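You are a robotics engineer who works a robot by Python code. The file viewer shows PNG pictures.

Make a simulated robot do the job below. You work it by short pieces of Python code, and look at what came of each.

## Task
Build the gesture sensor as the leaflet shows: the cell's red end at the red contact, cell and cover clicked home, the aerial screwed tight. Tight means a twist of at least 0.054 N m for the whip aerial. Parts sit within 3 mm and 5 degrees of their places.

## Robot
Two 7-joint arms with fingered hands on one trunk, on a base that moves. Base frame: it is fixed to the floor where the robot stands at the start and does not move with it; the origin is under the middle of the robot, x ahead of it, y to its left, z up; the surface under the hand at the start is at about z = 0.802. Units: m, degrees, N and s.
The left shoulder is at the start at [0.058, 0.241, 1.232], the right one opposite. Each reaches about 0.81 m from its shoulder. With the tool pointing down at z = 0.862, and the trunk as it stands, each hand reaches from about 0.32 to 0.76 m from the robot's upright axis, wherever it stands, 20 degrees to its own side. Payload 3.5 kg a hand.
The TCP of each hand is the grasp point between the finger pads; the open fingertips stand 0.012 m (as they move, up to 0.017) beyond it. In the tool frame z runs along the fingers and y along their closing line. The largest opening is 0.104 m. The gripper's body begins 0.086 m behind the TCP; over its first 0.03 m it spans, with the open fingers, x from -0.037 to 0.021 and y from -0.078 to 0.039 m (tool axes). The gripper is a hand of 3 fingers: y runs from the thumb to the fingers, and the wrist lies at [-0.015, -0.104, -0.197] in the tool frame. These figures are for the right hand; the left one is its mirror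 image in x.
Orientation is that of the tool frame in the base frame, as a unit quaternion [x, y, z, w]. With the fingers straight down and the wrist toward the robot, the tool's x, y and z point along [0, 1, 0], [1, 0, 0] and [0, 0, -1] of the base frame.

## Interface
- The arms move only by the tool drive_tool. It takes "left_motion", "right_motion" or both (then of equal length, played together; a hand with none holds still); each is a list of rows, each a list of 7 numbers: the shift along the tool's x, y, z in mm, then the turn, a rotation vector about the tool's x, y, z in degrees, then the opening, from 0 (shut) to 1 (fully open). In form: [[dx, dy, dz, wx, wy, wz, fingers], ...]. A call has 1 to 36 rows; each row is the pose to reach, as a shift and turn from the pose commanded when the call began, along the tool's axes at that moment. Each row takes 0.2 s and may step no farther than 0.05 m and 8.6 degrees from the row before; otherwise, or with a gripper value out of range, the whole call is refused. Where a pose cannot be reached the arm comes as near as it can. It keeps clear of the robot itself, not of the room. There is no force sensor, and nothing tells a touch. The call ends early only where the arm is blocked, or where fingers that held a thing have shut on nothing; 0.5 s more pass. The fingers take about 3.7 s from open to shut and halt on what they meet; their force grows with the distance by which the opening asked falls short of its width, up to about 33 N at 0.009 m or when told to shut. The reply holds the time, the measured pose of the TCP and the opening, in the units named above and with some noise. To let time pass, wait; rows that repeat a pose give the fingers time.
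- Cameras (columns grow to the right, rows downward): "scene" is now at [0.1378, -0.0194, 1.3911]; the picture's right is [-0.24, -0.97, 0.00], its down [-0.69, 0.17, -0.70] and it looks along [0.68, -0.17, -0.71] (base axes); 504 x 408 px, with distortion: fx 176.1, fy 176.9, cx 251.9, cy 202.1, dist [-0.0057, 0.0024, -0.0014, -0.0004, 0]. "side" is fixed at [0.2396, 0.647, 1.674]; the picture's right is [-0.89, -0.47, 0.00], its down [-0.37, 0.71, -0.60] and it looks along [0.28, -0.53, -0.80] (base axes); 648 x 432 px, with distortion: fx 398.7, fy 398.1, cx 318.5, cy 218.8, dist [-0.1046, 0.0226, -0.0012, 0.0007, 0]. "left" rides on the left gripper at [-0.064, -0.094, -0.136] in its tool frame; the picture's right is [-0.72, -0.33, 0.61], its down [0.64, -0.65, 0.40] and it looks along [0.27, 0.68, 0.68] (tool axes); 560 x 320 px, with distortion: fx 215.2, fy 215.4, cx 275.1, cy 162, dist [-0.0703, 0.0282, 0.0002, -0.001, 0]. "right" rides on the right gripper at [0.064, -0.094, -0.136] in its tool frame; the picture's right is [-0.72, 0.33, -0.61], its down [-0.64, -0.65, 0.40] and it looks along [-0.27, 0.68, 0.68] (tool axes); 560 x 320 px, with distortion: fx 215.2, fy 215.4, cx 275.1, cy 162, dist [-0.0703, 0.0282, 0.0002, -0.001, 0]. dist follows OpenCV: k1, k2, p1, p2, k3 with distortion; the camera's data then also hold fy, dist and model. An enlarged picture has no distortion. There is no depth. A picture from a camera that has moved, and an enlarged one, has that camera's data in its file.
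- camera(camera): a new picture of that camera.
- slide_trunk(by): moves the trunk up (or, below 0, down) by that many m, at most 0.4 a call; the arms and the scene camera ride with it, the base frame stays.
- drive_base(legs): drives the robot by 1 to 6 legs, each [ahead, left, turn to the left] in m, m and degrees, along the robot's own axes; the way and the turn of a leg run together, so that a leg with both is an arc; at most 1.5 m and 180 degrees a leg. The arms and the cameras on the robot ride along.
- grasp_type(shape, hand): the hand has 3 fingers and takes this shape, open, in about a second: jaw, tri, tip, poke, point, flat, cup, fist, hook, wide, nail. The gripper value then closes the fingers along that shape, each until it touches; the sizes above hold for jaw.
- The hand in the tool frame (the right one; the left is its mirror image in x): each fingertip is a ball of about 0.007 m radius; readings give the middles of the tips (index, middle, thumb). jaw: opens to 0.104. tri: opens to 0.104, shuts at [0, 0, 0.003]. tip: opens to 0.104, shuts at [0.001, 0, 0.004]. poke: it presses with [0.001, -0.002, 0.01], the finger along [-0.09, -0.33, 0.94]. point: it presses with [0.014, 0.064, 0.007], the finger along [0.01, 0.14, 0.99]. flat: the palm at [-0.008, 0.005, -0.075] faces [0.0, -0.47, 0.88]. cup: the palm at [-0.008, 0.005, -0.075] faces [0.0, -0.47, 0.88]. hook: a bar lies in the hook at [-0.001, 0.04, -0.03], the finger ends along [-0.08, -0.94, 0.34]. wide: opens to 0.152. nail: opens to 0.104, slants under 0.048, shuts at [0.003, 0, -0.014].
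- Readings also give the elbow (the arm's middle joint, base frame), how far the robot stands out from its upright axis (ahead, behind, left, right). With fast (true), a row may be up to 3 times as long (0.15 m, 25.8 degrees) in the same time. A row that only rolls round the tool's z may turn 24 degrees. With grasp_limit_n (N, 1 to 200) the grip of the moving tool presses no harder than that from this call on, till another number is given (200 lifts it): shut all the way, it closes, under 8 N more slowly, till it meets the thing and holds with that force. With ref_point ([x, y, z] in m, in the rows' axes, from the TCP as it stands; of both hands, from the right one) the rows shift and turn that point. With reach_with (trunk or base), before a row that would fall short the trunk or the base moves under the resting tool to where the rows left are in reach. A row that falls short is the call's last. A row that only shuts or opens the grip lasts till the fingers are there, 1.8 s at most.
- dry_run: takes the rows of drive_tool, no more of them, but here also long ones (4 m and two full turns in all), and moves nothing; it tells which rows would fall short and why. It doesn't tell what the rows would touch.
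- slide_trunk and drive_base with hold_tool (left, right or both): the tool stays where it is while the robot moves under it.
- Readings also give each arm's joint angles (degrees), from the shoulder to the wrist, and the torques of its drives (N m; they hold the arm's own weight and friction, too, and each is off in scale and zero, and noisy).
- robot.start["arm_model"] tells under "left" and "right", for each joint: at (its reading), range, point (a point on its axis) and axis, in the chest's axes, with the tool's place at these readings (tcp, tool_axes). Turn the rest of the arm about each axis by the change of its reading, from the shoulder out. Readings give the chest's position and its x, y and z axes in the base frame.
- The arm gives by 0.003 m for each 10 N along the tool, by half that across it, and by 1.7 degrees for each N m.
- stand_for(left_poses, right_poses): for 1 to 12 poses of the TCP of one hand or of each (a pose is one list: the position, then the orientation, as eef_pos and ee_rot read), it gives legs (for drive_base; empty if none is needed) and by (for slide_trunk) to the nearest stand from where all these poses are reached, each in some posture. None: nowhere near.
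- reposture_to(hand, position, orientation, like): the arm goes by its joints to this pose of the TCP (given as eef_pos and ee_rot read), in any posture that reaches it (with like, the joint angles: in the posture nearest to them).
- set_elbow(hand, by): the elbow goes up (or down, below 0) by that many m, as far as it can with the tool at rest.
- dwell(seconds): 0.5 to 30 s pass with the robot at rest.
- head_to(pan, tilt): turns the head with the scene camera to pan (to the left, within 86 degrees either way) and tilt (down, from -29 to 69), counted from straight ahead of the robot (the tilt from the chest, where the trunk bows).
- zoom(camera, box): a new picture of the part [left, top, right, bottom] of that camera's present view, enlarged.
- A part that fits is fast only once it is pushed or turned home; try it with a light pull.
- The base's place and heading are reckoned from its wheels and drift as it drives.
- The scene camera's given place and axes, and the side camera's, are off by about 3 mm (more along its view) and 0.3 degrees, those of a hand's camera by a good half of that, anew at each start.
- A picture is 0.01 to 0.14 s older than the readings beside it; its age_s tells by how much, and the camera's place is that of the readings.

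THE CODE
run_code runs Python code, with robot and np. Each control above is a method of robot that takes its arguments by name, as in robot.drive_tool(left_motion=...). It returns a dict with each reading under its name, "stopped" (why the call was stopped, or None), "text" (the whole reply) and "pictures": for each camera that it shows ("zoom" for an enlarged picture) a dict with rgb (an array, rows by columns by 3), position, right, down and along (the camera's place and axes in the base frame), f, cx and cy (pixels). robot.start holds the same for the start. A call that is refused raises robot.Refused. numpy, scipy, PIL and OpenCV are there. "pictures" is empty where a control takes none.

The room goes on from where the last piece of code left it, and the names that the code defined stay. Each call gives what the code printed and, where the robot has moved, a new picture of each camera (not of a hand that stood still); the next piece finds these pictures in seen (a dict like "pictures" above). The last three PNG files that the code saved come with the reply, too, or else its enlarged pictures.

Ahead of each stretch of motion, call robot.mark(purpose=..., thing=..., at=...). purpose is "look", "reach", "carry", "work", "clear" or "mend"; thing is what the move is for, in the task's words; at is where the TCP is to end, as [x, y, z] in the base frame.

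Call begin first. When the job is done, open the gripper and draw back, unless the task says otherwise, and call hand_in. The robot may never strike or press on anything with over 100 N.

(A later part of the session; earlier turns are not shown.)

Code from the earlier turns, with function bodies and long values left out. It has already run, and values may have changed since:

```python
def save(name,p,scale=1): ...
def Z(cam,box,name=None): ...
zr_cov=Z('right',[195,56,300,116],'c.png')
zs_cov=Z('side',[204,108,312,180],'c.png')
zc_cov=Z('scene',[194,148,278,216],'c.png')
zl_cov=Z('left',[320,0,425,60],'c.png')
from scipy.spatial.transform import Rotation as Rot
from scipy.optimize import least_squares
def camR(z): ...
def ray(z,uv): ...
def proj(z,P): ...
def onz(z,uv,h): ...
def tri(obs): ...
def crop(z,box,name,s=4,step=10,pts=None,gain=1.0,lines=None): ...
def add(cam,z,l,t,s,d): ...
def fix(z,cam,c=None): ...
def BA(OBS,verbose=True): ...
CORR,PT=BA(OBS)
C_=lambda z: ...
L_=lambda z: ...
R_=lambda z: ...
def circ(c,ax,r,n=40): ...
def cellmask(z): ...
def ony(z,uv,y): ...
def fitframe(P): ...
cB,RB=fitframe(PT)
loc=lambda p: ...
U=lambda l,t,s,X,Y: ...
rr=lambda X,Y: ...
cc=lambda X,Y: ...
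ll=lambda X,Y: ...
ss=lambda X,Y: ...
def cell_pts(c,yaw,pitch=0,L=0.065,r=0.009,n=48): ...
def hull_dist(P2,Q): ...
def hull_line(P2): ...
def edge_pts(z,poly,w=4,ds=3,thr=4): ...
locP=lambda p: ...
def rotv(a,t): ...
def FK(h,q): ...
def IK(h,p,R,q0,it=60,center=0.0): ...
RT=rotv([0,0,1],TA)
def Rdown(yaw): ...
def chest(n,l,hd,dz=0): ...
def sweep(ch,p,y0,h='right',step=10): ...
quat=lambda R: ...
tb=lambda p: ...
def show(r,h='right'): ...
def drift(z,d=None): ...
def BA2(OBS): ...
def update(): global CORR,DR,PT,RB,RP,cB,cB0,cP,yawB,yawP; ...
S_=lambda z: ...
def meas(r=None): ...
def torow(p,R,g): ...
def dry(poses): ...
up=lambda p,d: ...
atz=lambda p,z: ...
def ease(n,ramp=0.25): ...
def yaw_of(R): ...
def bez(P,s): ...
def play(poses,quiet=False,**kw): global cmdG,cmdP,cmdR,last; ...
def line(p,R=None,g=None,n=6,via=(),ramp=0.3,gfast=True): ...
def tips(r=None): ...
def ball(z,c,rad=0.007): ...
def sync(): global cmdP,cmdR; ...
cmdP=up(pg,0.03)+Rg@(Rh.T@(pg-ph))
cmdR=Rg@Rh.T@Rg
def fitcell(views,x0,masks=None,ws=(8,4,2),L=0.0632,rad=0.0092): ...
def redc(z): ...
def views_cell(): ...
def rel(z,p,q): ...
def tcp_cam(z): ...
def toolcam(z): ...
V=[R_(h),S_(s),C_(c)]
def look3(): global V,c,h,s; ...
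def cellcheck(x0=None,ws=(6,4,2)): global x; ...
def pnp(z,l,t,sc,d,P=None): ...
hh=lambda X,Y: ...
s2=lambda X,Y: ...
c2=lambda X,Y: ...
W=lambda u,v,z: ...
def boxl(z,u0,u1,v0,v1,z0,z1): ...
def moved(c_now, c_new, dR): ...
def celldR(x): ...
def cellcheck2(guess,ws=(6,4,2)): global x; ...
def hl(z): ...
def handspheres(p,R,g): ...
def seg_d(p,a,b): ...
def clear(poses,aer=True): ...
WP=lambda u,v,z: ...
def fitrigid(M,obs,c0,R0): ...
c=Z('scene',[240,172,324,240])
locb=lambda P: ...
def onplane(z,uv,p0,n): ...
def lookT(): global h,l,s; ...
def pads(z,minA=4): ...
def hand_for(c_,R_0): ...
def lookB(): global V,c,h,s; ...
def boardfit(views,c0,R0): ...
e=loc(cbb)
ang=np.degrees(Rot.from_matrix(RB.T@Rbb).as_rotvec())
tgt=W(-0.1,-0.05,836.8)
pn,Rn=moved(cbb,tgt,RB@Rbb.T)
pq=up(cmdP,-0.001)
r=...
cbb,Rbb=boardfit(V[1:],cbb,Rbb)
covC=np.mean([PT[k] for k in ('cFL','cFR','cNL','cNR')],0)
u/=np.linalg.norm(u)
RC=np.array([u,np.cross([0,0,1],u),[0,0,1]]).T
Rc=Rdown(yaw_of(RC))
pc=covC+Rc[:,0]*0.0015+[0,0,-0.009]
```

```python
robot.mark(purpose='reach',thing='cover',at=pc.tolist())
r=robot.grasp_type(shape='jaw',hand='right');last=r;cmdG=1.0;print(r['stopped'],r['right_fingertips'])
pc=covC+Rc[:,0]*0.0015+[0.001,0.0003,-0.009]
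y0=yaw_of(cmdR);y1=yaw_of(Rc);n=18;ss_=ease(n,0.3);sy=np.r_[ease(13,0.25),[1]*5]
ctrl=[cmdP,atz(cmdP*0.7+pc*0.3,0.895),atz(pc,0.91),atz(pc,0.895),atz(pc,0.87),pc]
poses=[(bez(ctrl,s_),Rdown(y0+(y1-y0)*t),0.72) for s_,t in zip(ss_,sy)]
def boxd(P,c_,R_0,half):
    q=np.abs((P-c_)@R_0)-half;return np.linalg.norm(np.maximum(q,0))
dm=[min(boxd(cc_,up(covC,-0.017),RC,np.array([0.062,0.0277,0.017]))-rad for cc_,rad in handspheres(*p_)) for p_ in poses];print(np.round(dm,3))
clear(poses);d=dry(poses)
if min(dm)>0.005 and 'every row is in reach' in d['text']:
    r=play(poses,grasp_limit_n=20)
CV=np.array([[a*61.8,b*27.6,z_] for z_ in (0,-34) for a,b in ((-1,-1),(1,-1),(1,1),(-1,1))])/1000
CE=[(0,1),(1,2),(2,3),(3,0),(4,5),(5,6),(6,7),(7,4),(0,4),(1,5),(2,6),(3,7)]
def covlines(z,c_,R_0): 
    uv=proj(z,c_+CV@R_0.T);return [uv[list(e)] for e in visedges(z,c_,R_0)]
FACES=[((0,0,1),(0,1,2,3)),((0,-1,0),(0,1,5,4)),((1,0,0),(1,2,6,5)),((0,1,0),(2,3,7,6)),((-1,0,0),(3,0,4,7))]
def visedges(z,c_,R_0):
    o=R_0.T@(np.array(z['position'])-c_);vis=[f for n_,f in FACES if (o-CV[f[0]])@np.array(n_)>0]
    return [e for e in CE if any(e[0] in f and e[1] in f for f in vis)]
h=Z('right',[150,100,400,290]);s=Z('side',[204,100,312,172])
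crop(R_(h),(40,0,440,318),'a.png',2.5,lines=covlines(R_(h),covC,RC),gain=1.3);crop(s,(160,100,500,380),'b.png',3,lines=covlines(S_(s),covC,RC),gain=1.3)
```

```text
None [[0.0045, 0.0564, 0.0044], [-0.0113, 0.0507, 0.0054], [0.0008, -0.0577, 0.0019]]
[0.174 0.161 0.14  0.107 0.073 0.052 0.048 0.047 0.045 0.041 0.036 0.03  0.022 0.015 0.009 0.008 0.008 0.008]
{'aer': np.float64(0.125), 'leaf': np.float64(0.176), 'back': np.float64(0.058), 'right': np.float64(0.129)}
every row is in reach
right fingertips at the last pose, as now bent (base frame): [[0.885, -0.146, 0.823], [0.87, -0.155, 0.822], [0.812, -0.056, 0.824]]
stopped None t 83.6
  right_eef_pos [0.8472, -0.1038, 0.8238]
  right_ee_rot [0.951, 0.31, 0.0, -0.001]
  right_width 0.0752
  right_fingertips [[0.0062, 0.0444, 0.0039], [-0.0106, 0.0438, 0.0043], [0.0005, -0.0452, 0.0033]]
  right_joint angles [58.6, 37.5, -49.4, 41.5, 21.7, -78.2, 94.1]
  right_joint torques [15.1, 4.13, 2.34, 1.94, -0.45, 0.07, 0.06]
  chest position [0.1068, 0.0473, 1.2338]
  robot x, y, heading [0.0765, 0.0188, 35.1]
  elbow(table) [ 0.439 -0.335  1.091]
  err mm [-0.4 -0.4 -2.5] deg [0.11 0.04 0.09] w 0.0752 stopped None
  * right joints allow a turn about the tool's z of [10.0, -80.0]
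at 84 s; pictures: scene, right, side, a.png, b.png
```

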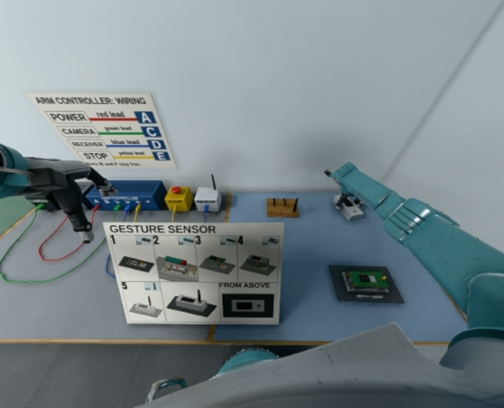

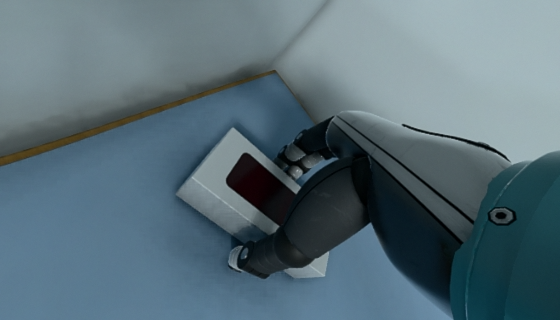

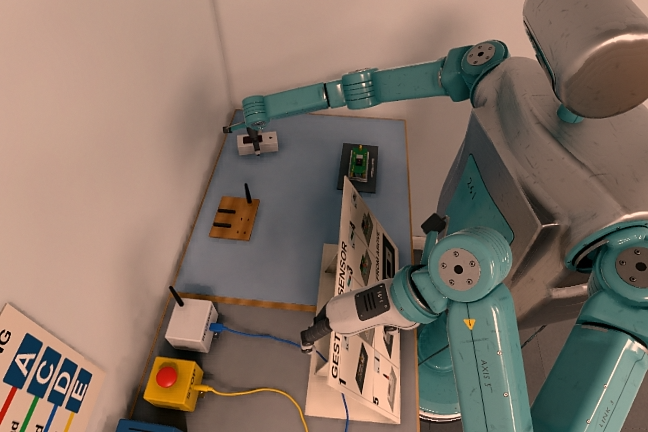

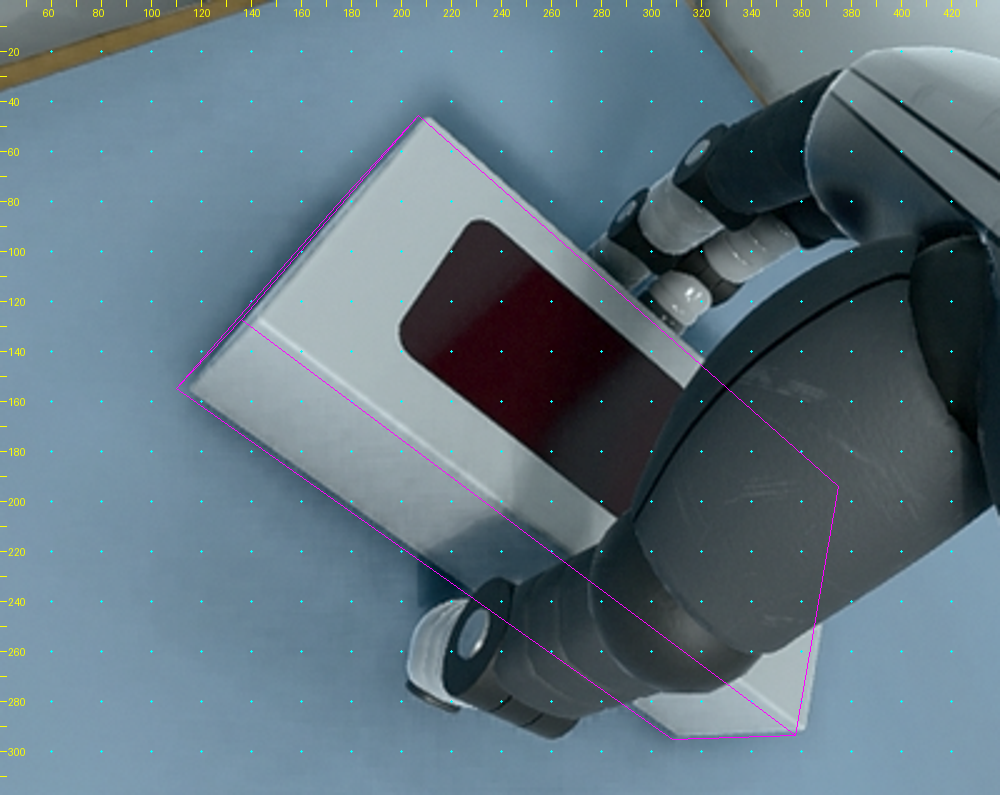

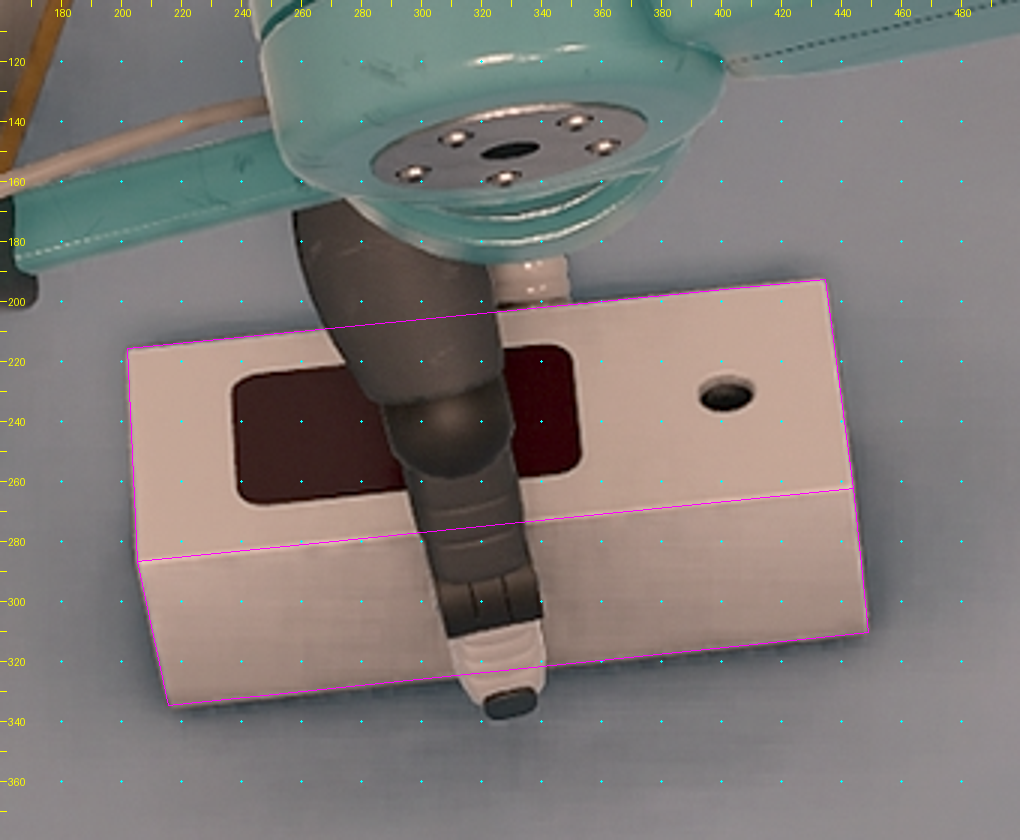

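```python
r=play([(cmdP,cmdR,0.0),(cmdP,cmdR,0.0)],quiet=True,grasp_limit_n=20);print(r['right_fingertips'])
h_c0=Z('right',[150,100,400,290])
def lookC(c_,R_0):
    global h,s,c,V
    h=Z('right',[150,100,400,290]);s=Z('side',[305,124,413,196]);c=Z('scene',[330,242,414,310]);V=[R_(h),S_(s),C_(c)]
    print('cam-tcp err',((tcp_cam(h)[0]-cmdP)*1000).round(1),'torques',last['right_joint torques'])
    drawC(c_,R_0)
def drawC(c_,R_0):
    for z,n,b,sc in ((V[0],'a.png',(40,0,440,318),2.8),(V[1],'b.png',(210,40,450,370),3.4),(V[2],'c.png',(50,100,450,320),3)):
        crop(z,b,n,sc,pts=proj(z,np.array([PT[k] for k in PT if k[0] in 'fs'])),gain=1.3,lines=None if c_ is None else covlines(z,c_,R_0))
if 0.046<r['right_width']<0.058:
    p1=W(8.4,0,886.5)+[0.0012,0.0003,0]
    robot.mark(purpose='carry',thing='cover',at=W(8.4,0,837).tolist())
    y0=yaw_of(cmdR);y1=yawB;n=21;ss_=ease(n,0.3);sy=np.r_[0,0,0,ease(16,0.3),1,1]
    ctrl=[cmdP,up(cmdP,0.05),up(cmdP,0.075)+RT@[-0.03,0,0],atz(cmdP*0.4+p1*0.6,0.895),atz(p1+RT@[0.02,0,0],0.889),p1]
    poses=[(bez(ctrl,s_),Rdown(y0+(y1-y0)*t),0.0) for s_,t in zip(ss_,sy)]
    d=dry(poses)
    if 'every row is in reach' in d['text']:
        r=play(poses);lookC(None,None)
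```

```text
err mm [-0.4 -0.1 -2.4] deg [ 0.14 -0.07  0.09] w 0.0482 stopped None
[[0.0046, 0.0309, 0.0041], [-0.0106, 0.0315, 0.0039], [0.0, -0.0338, 0.0029]]
every row is in reach
right fingertips at the last pose, as now bent (base frame): [[0.552, -0.149, 0.882], [0.558, -0.164, 0.882], [0.493, -0.175, 0.883]]
stopped None t 90.1
  right_eef_pos [0.5251, -0.1627, 0.8856]
  right_ee_rot [0.576, 0.817, -0.003, 0.0]
  right_width 0.0476
  right_fingertips [[0.0057, 0.0299, 0.0036], [-0.0106, 0.0315, 0.0039], [-0.0013, -0.0334, 0.0032]]
  right_joint angles [20.7, 109.1, -75.3, 143.6, -8.5, -45.4, 114.6]
  right_joint torques [3.2, 9.06, 2.31, 1.4, -0.25, -0.18, 0.09]
  chest position [0.107, 0.0472, 1.2351]
  robot x, y, heading [0.0765, 0.0188, 35.1]
  elbow(table) [ 0.255 -0.512  1.303]
  err mm [-0.8  1.4 -0.9] deg [-0.28  0.2  -0.13] w 0.0476 stopped None
  * right joints allow a turn about the tool's z of [0.0, -290.0]
cam-tcp err [-0.1  0.2 -0.2] torques [3.2, 9.06, 2.31, 1.4, -0.25, -0.18, 0.09]
at 90 s; pictures: scene, right, side, a.png, b.png, c.png
```

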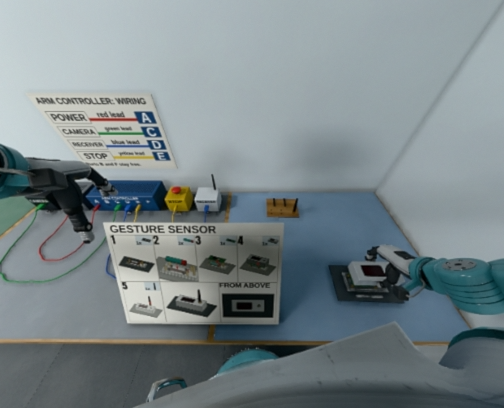

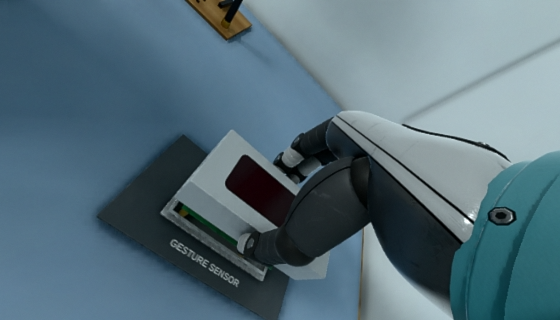

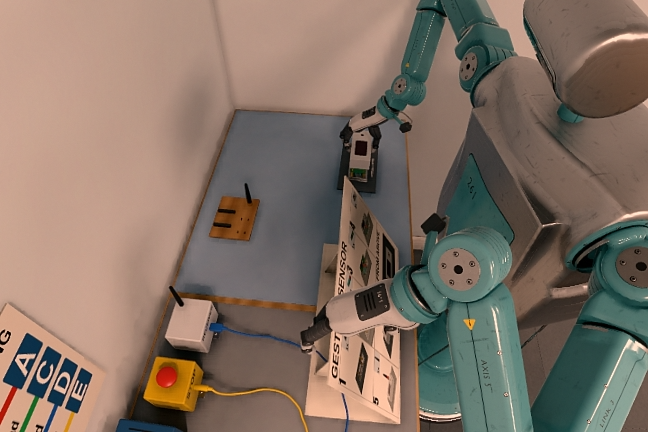

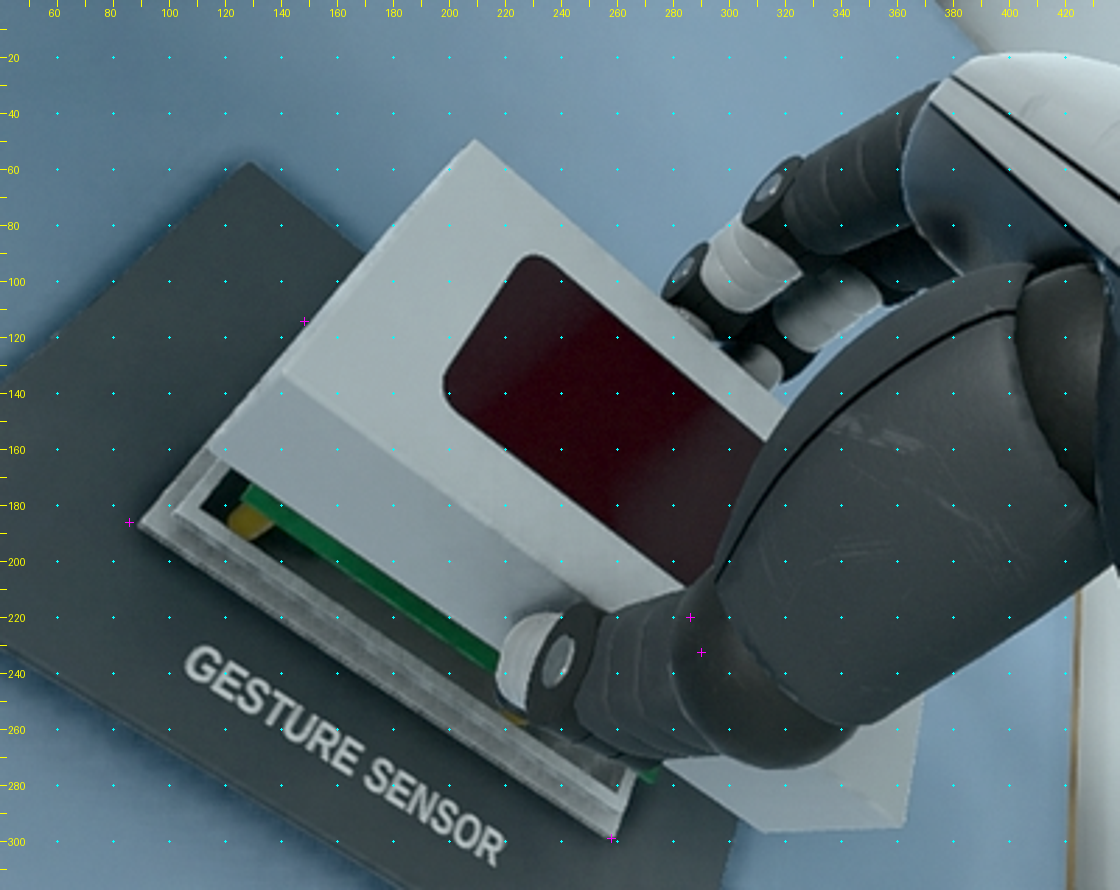

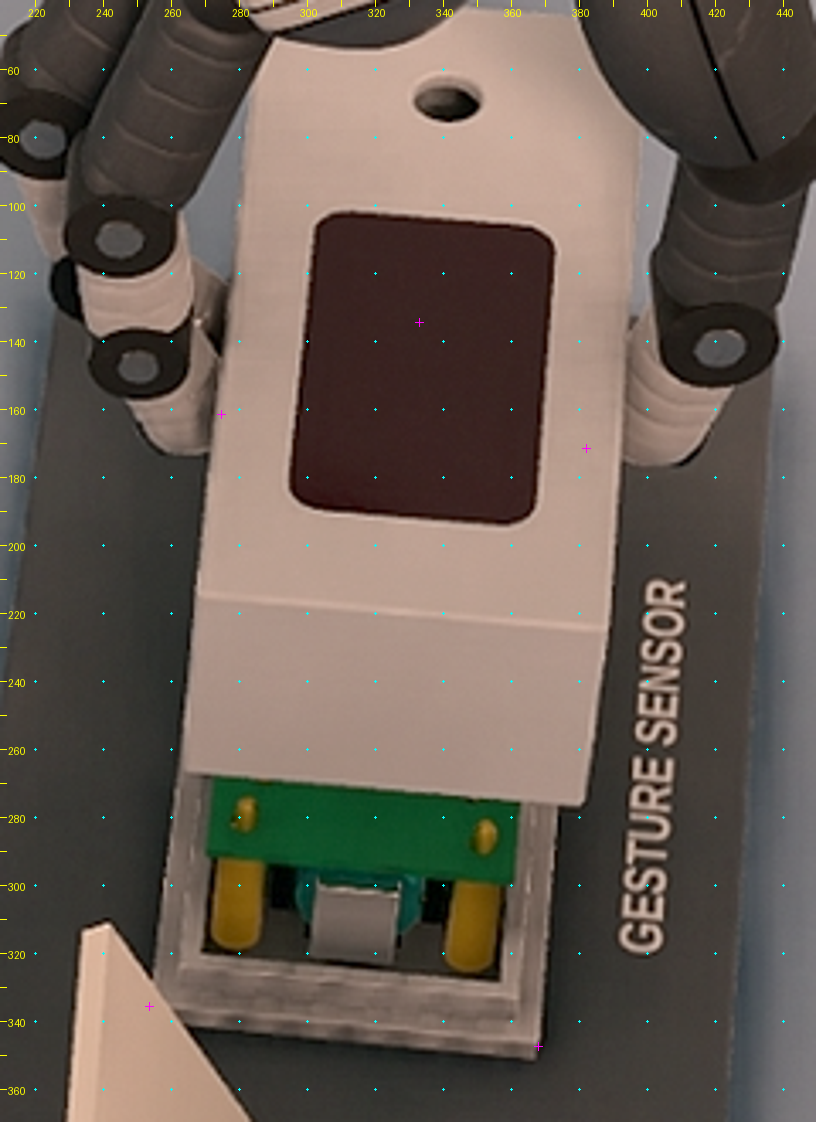

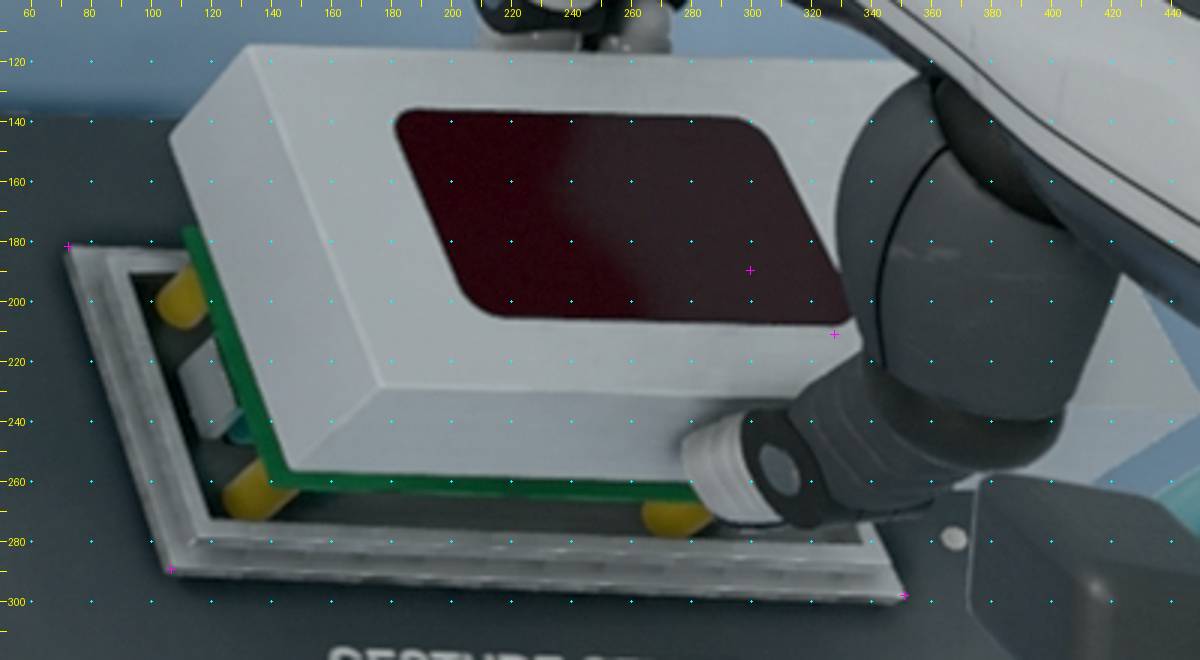

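```python
CM={str(i):CV[i] for i in range(8)};CM['H']=np.array([0.0421,0,0])
cc0,Rc0_=fitrigid(CM,[(V[1],210,40,3.4,{'3':(197,596),'0':(609,629),'7':(185,771),'4':(584,806),'H':(447,99)}),(V[2],50,100,3,{'3':(248,44),'0':(381,386),'7':(167,140),'4':(291,470)})],W(10,0,897),RB)
print(loc(cc0),np.degrees(Rot.from_matrix(RB.T@Rc0_).as_rotvec()))
def covfit(views,c_,R_0,ws=(3,2),dims=False,skipbottom=False,quiet=False):
    for w in ws:
        O=[]
        for z in views:
            uv=proj(z,c_+CV@R_0.T)
            for e in visedges(z,c_,R_0):
                if skipbottom and min(e)>=4: continue
                a,b=uv[list(e)];pts=edge_pts(z,np.array([a*0.93+b*0.07,a*0.07+b*0.93]),w,ds=2,thr=9)
                if len(pts)>3: O.append((z,e,pts))
        def f(x):
            X=c_+x[:3]+(CV*(1+x[6:9]))@(Rot.from_rotvec(x[3:6]).as_matrix()@R_0).T;r=[]
            for z,e,pts in O:
                a,b=proj(z,X[list(e)]);d=(b-a)/np.linalg.norm(b-a);r.append((pts-a)@[d[1],-d[0]])
            return np.r_[np.concatenate(r),x[6:9]*(1 if dims else 1e5)]
        s_=least_squares(f,np.zeros(9),x_scale=[.001]*3+[.02]*3+[.01]*3,loss='cauchy' if dims else 'soft_l1',f_scale=0.3)
        c_,R_0=c_+s_.x[:3],Rot.from_rotvec(s_.x[3:6]).as_matrix()@R_0
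    if not quiet: print('cover top',loc(c_).round(2),'bottom',loc(c_+R_0@[0,0,CV[4,2]]).round(2),np.degrees(Rot.from_matrix(RB.T@R_0).as_rotvec()).round(2),'res',np.median(abs(s_.fun)).round(2),'dims',(CV[6]*(1+s_.x[6:9])*1000).round(2))
    return c_,R_0
covfit([drift(R_(zr_cov)),drift(L_(zl_cov)),drift(C_(zc_cov)),S_(zs_cov)],covC,RC,dims=True)
covfit(V[1:],cc0,Rc0_,dims=True)
ccv,Rcv=covfit(V[1:],cc0,Rc0_)
print('flange',np.mean([loc(PT[k]) for k in ('fFL','fFR','fNL','fNR')],0),'rim',np.mean([loc(PT[k]) for k in ('rFL','rFR','rNL','rNR')],0),'hole',loc(ccv+Rcv@CM['H']))
drawC(ccv,Rcv)
```

```text
res px 0.33 0.81
[  8.5291  -0.8551 897.9156] [-0.6377 -0.2395  0.48  ]
cover top [ 60.05 321.89 835.38] bottom [ 60.4  321.92 801.39] [  0.44  -0.47 -73.56] res 0.18 dims [ 61.88  27.65 -33.94]
cover top [  8.43  -0.96 897.92] bottom [  8.76  -1.24 863.92] [-0.48 -0.55  0.41] res 0.21 dims [ 61.89  27.76 -33.92]
cover top [  8.33  -0.99 898.03] bottom [  8.7   -1.25 864.03] [-0.43 -0.63  0.45] res 0.25 dims [ 61.8  27.6 -34. ]
flange [  9.8324  -0.0261 813.6375] rim [ 10.2072   0.0814 818.6028] hole [ 50.4222  -0.6582 898.4842]
at 90 s; pictures: a.png, b.png, c.png
```

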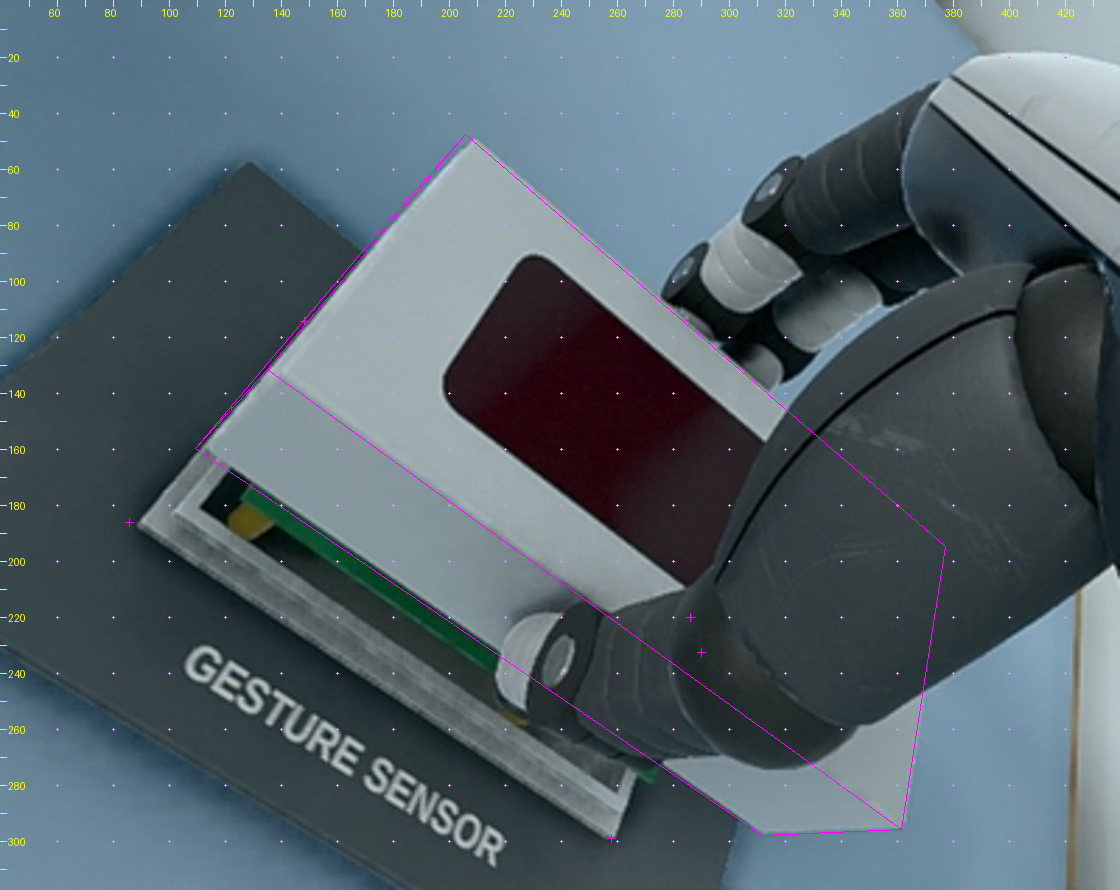

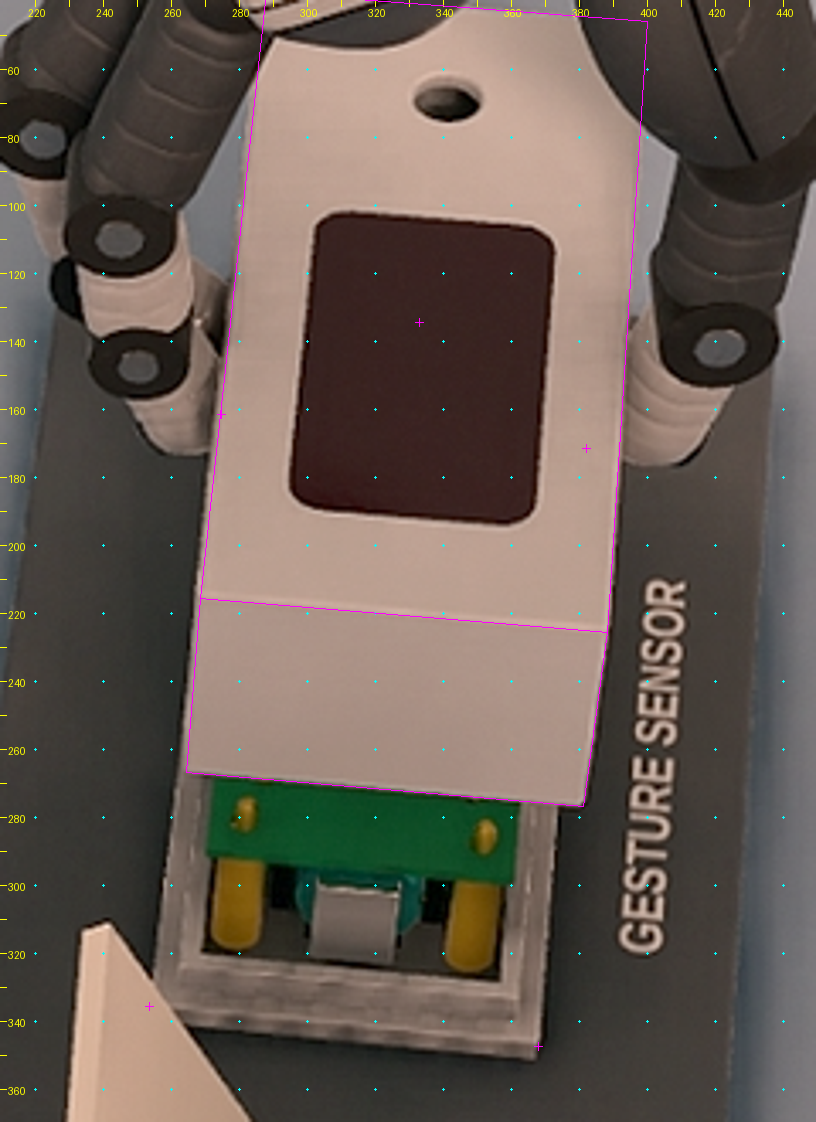

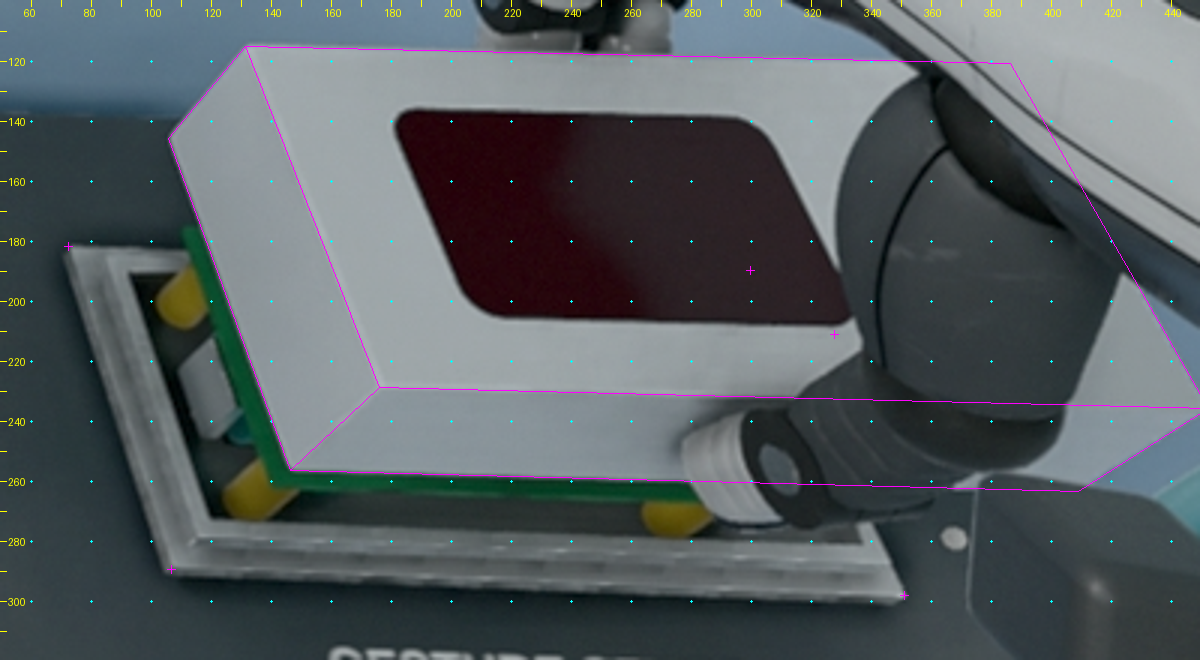

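```python
CV=np.array([[a*61.9,b*27.72,z_] for z_ in (0,-33.95) for a,b in ((-1,-1),(1,-1),(1,1),(-1,1))])/1000
ccv,Rcv=covfit(V[1:],ccv,Rcv)
tgt=W(9.95,0,858.0)
pn,Rn=moved(ccv,tgt,RB@Rcv.T)
r=play(line(pn,Rn,n=8,via=[up(pn,0.028),up(pn,0.014)]),quiet=True)
lookC(None,None);ccv,Rcv=covfit(V[1:],tgt,RB,ws=(3,2,1.5));drawC(ccv,Rcv)
```

```text
cover top [  8.52  -0.89 897.81] bottom [  8.84  -1.16 863.87] [-0.46 -0.53  0.48] res 0.25 dims [ 61.9   27.72 -33.95]
  err mm [-1.4 -1.2 -0.1] deg [-0.08  0.27 -0.06] w 0.0474 stopped None
cam-tcp err [-1.6 -1.1  0.6] torques [2.52, 8.78, 1.9, 1.16, -0.34, -0.1, 0.1]
cover top [ 10.93  -0.76 858.27] bottom [ 10.81  -0.69 824.32] [ 0.12  0.22 -0.67] res 0.23 dims [ 61.9   27.72 -33.95]
at 92 s; pictures: scene, right, side, a.png, b.png, c.png
```

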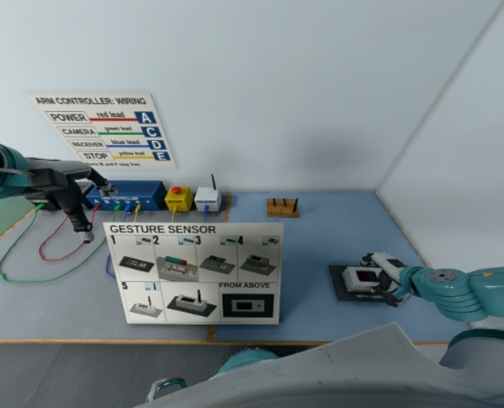

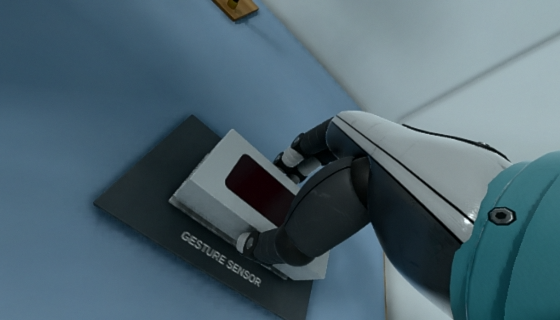

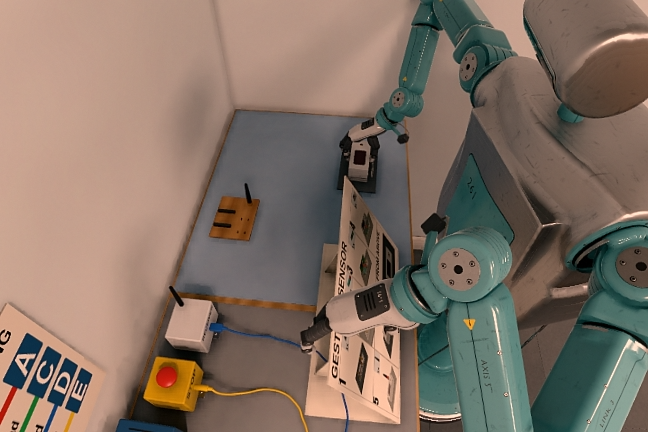

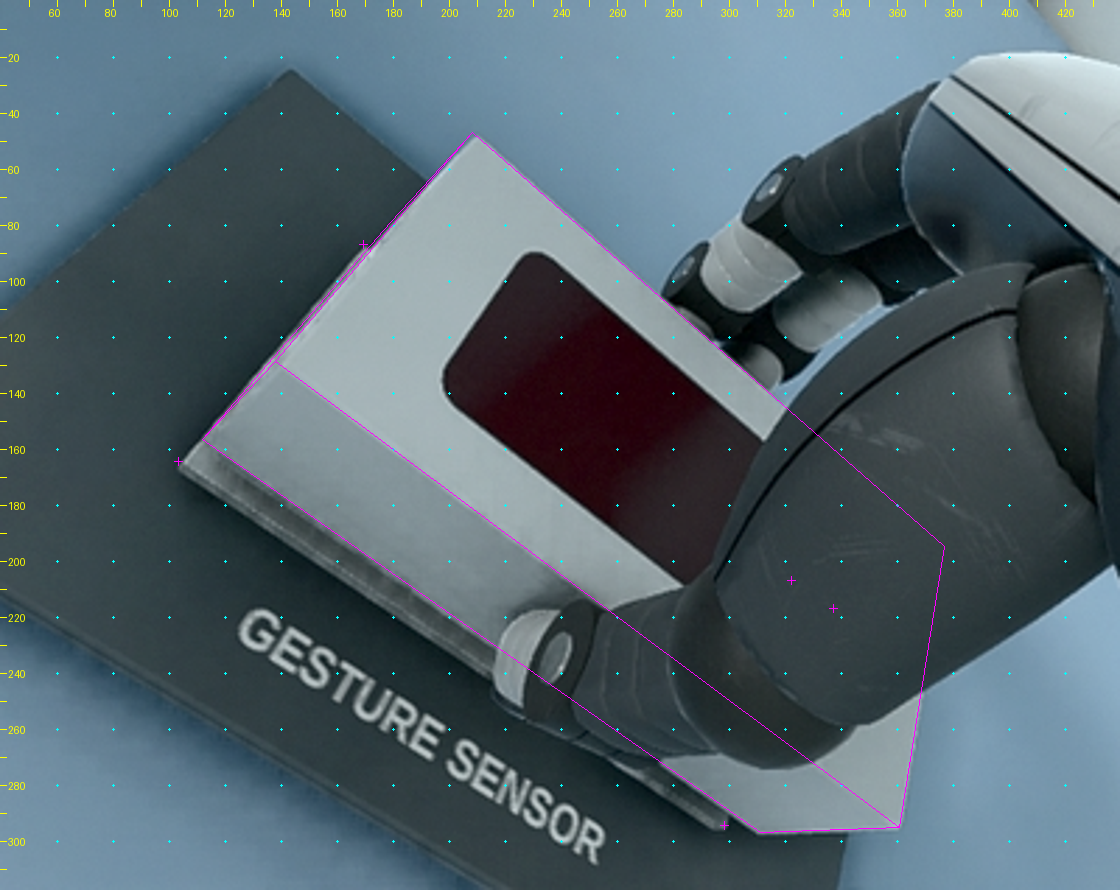

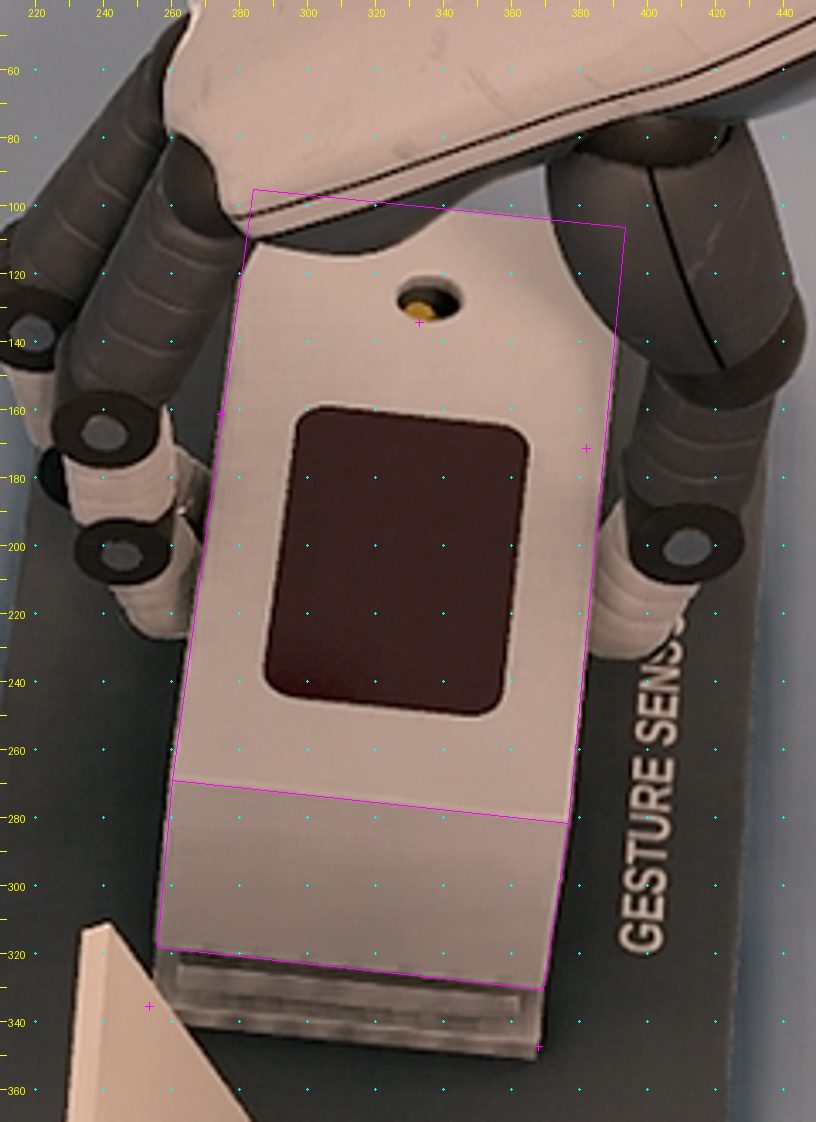

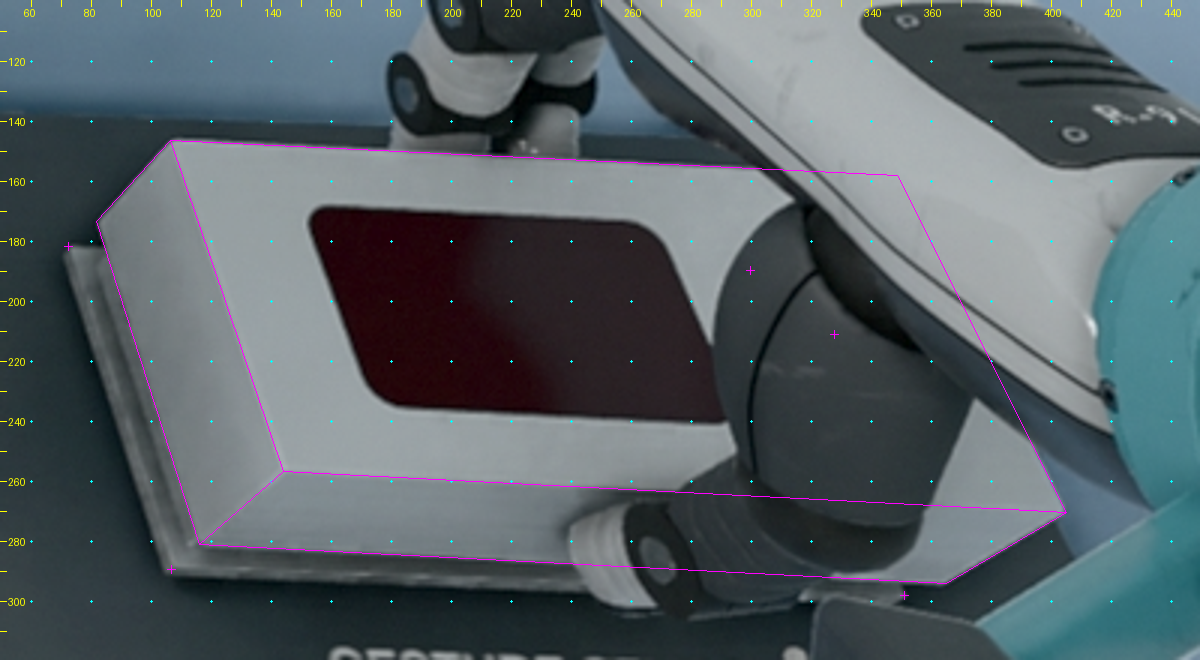

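```python
tgt=W(9.95,0,854.0)
pn,Rn=moved(ccv,tgt,RB@Rcv.T)
r=play([(up(pn,0.0035),Rn,0.0),(up(pn,0.0018),Rn,0.0),(pn,Rn,0.0)],quiet=True)
lookC(None,None);ccv,Rcv=covfit(V[1:],tgt,RB,ws=(3,2,1.5));drawC(ccv,Rcv)
```

```text
err mm [-1.9  1.  -1.3] deg [ 0.16  0.24 -0.32] w 0.0473 stopped None
cam-tcp err [-1.6  1.1 -0.7] torques [2.64, 8.61, 1.97, 1.34, -0.33, -0.22, 0.09]
cover top [  9.21  -0.06 853.49] bottom [  9.11   0.01 819.54] [ 0.11  0.16 -0.17] res 0.25 dims [ 61.9   27.72 -33.95]
at 93 s; pictures: scene, right, side, a.png, b.png, c.png
```

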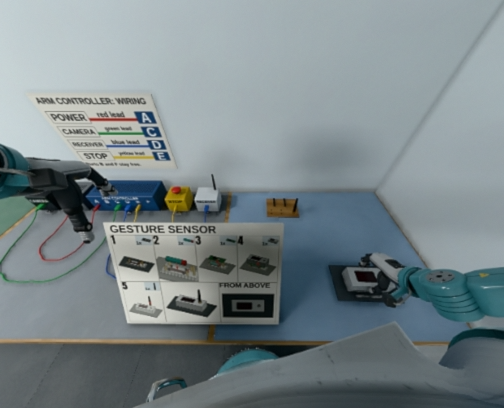

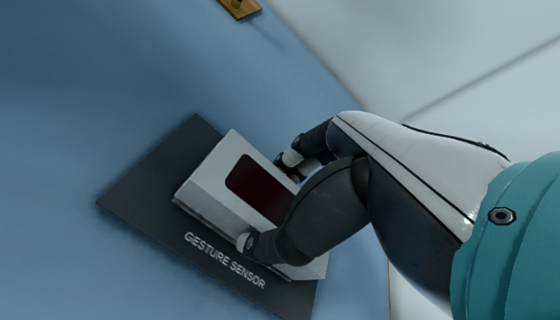

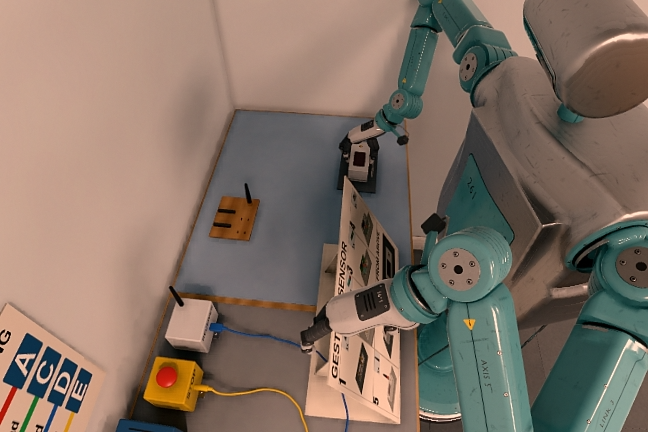

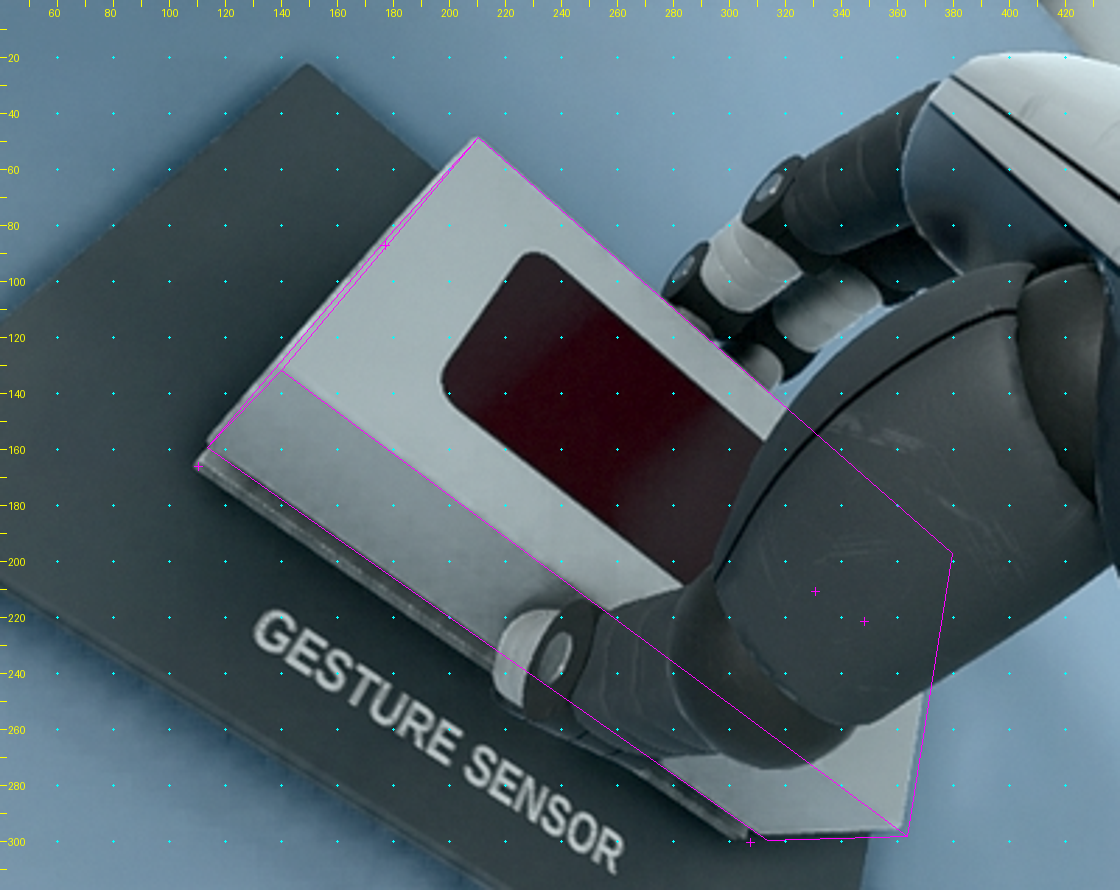

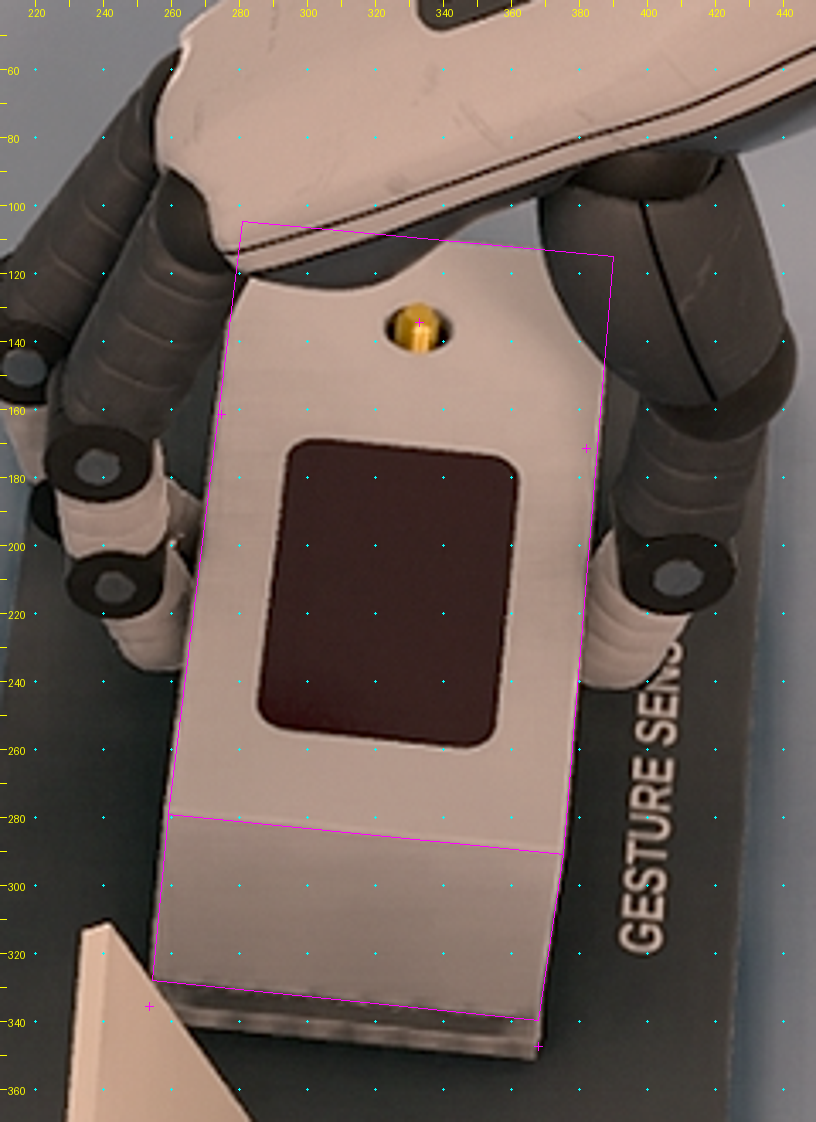

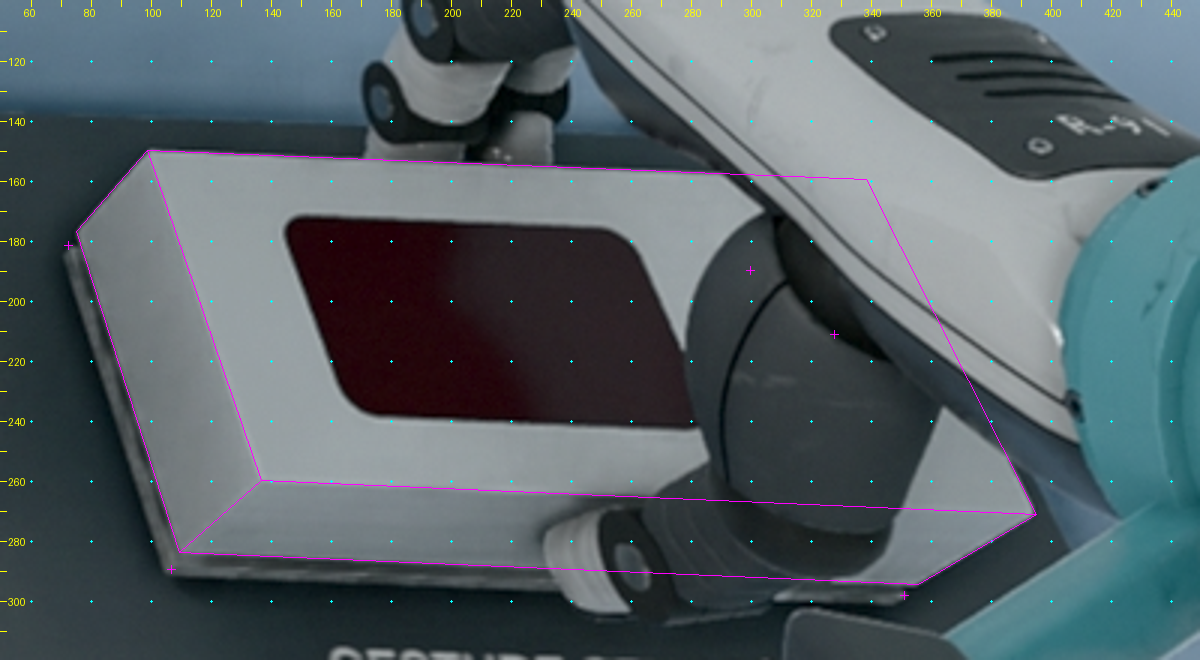

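```python
pn,Rn=moved(ccv,W(9.8,0,847.7),np.eye(3));pseat=pn.copy()
robot.mark(purpose='work',thing='cover',at=pn.tolist())
r=play([(up(pn,d),Rn,0.0) for d in (0.0055,0.0045,0.003,0.0015,0.0,-0.001)],quiet=True,grasp_limit_n=200)
lookC(None,None);ccv,Rcv=covfit(V[1:],W(9.9,0,850),RB,ws=(4,2,1.5),skipbottom=True);drawC(ccv,Rcv)
```

```text
err mm [-1.6  0.1  1.4] deg [ 0.07  0.3  -0.26] w 0.0426 stopped None
cam-tcp err [-1.1 -0.7  1.5] torques [1.84, 7.83, 1.69, 1.2, -0.06, 0.02, 0.07]
cover top [ 10.16  -0.1  848.63] bottom [ 10.13  -0.09 814.68] [ 0.02  0.04 -0.44] res 0.25 dims [ 61.9   27.72 -33.95]
at 94 s; pictures: scene, right, side, a.png, b.png, c.png
```

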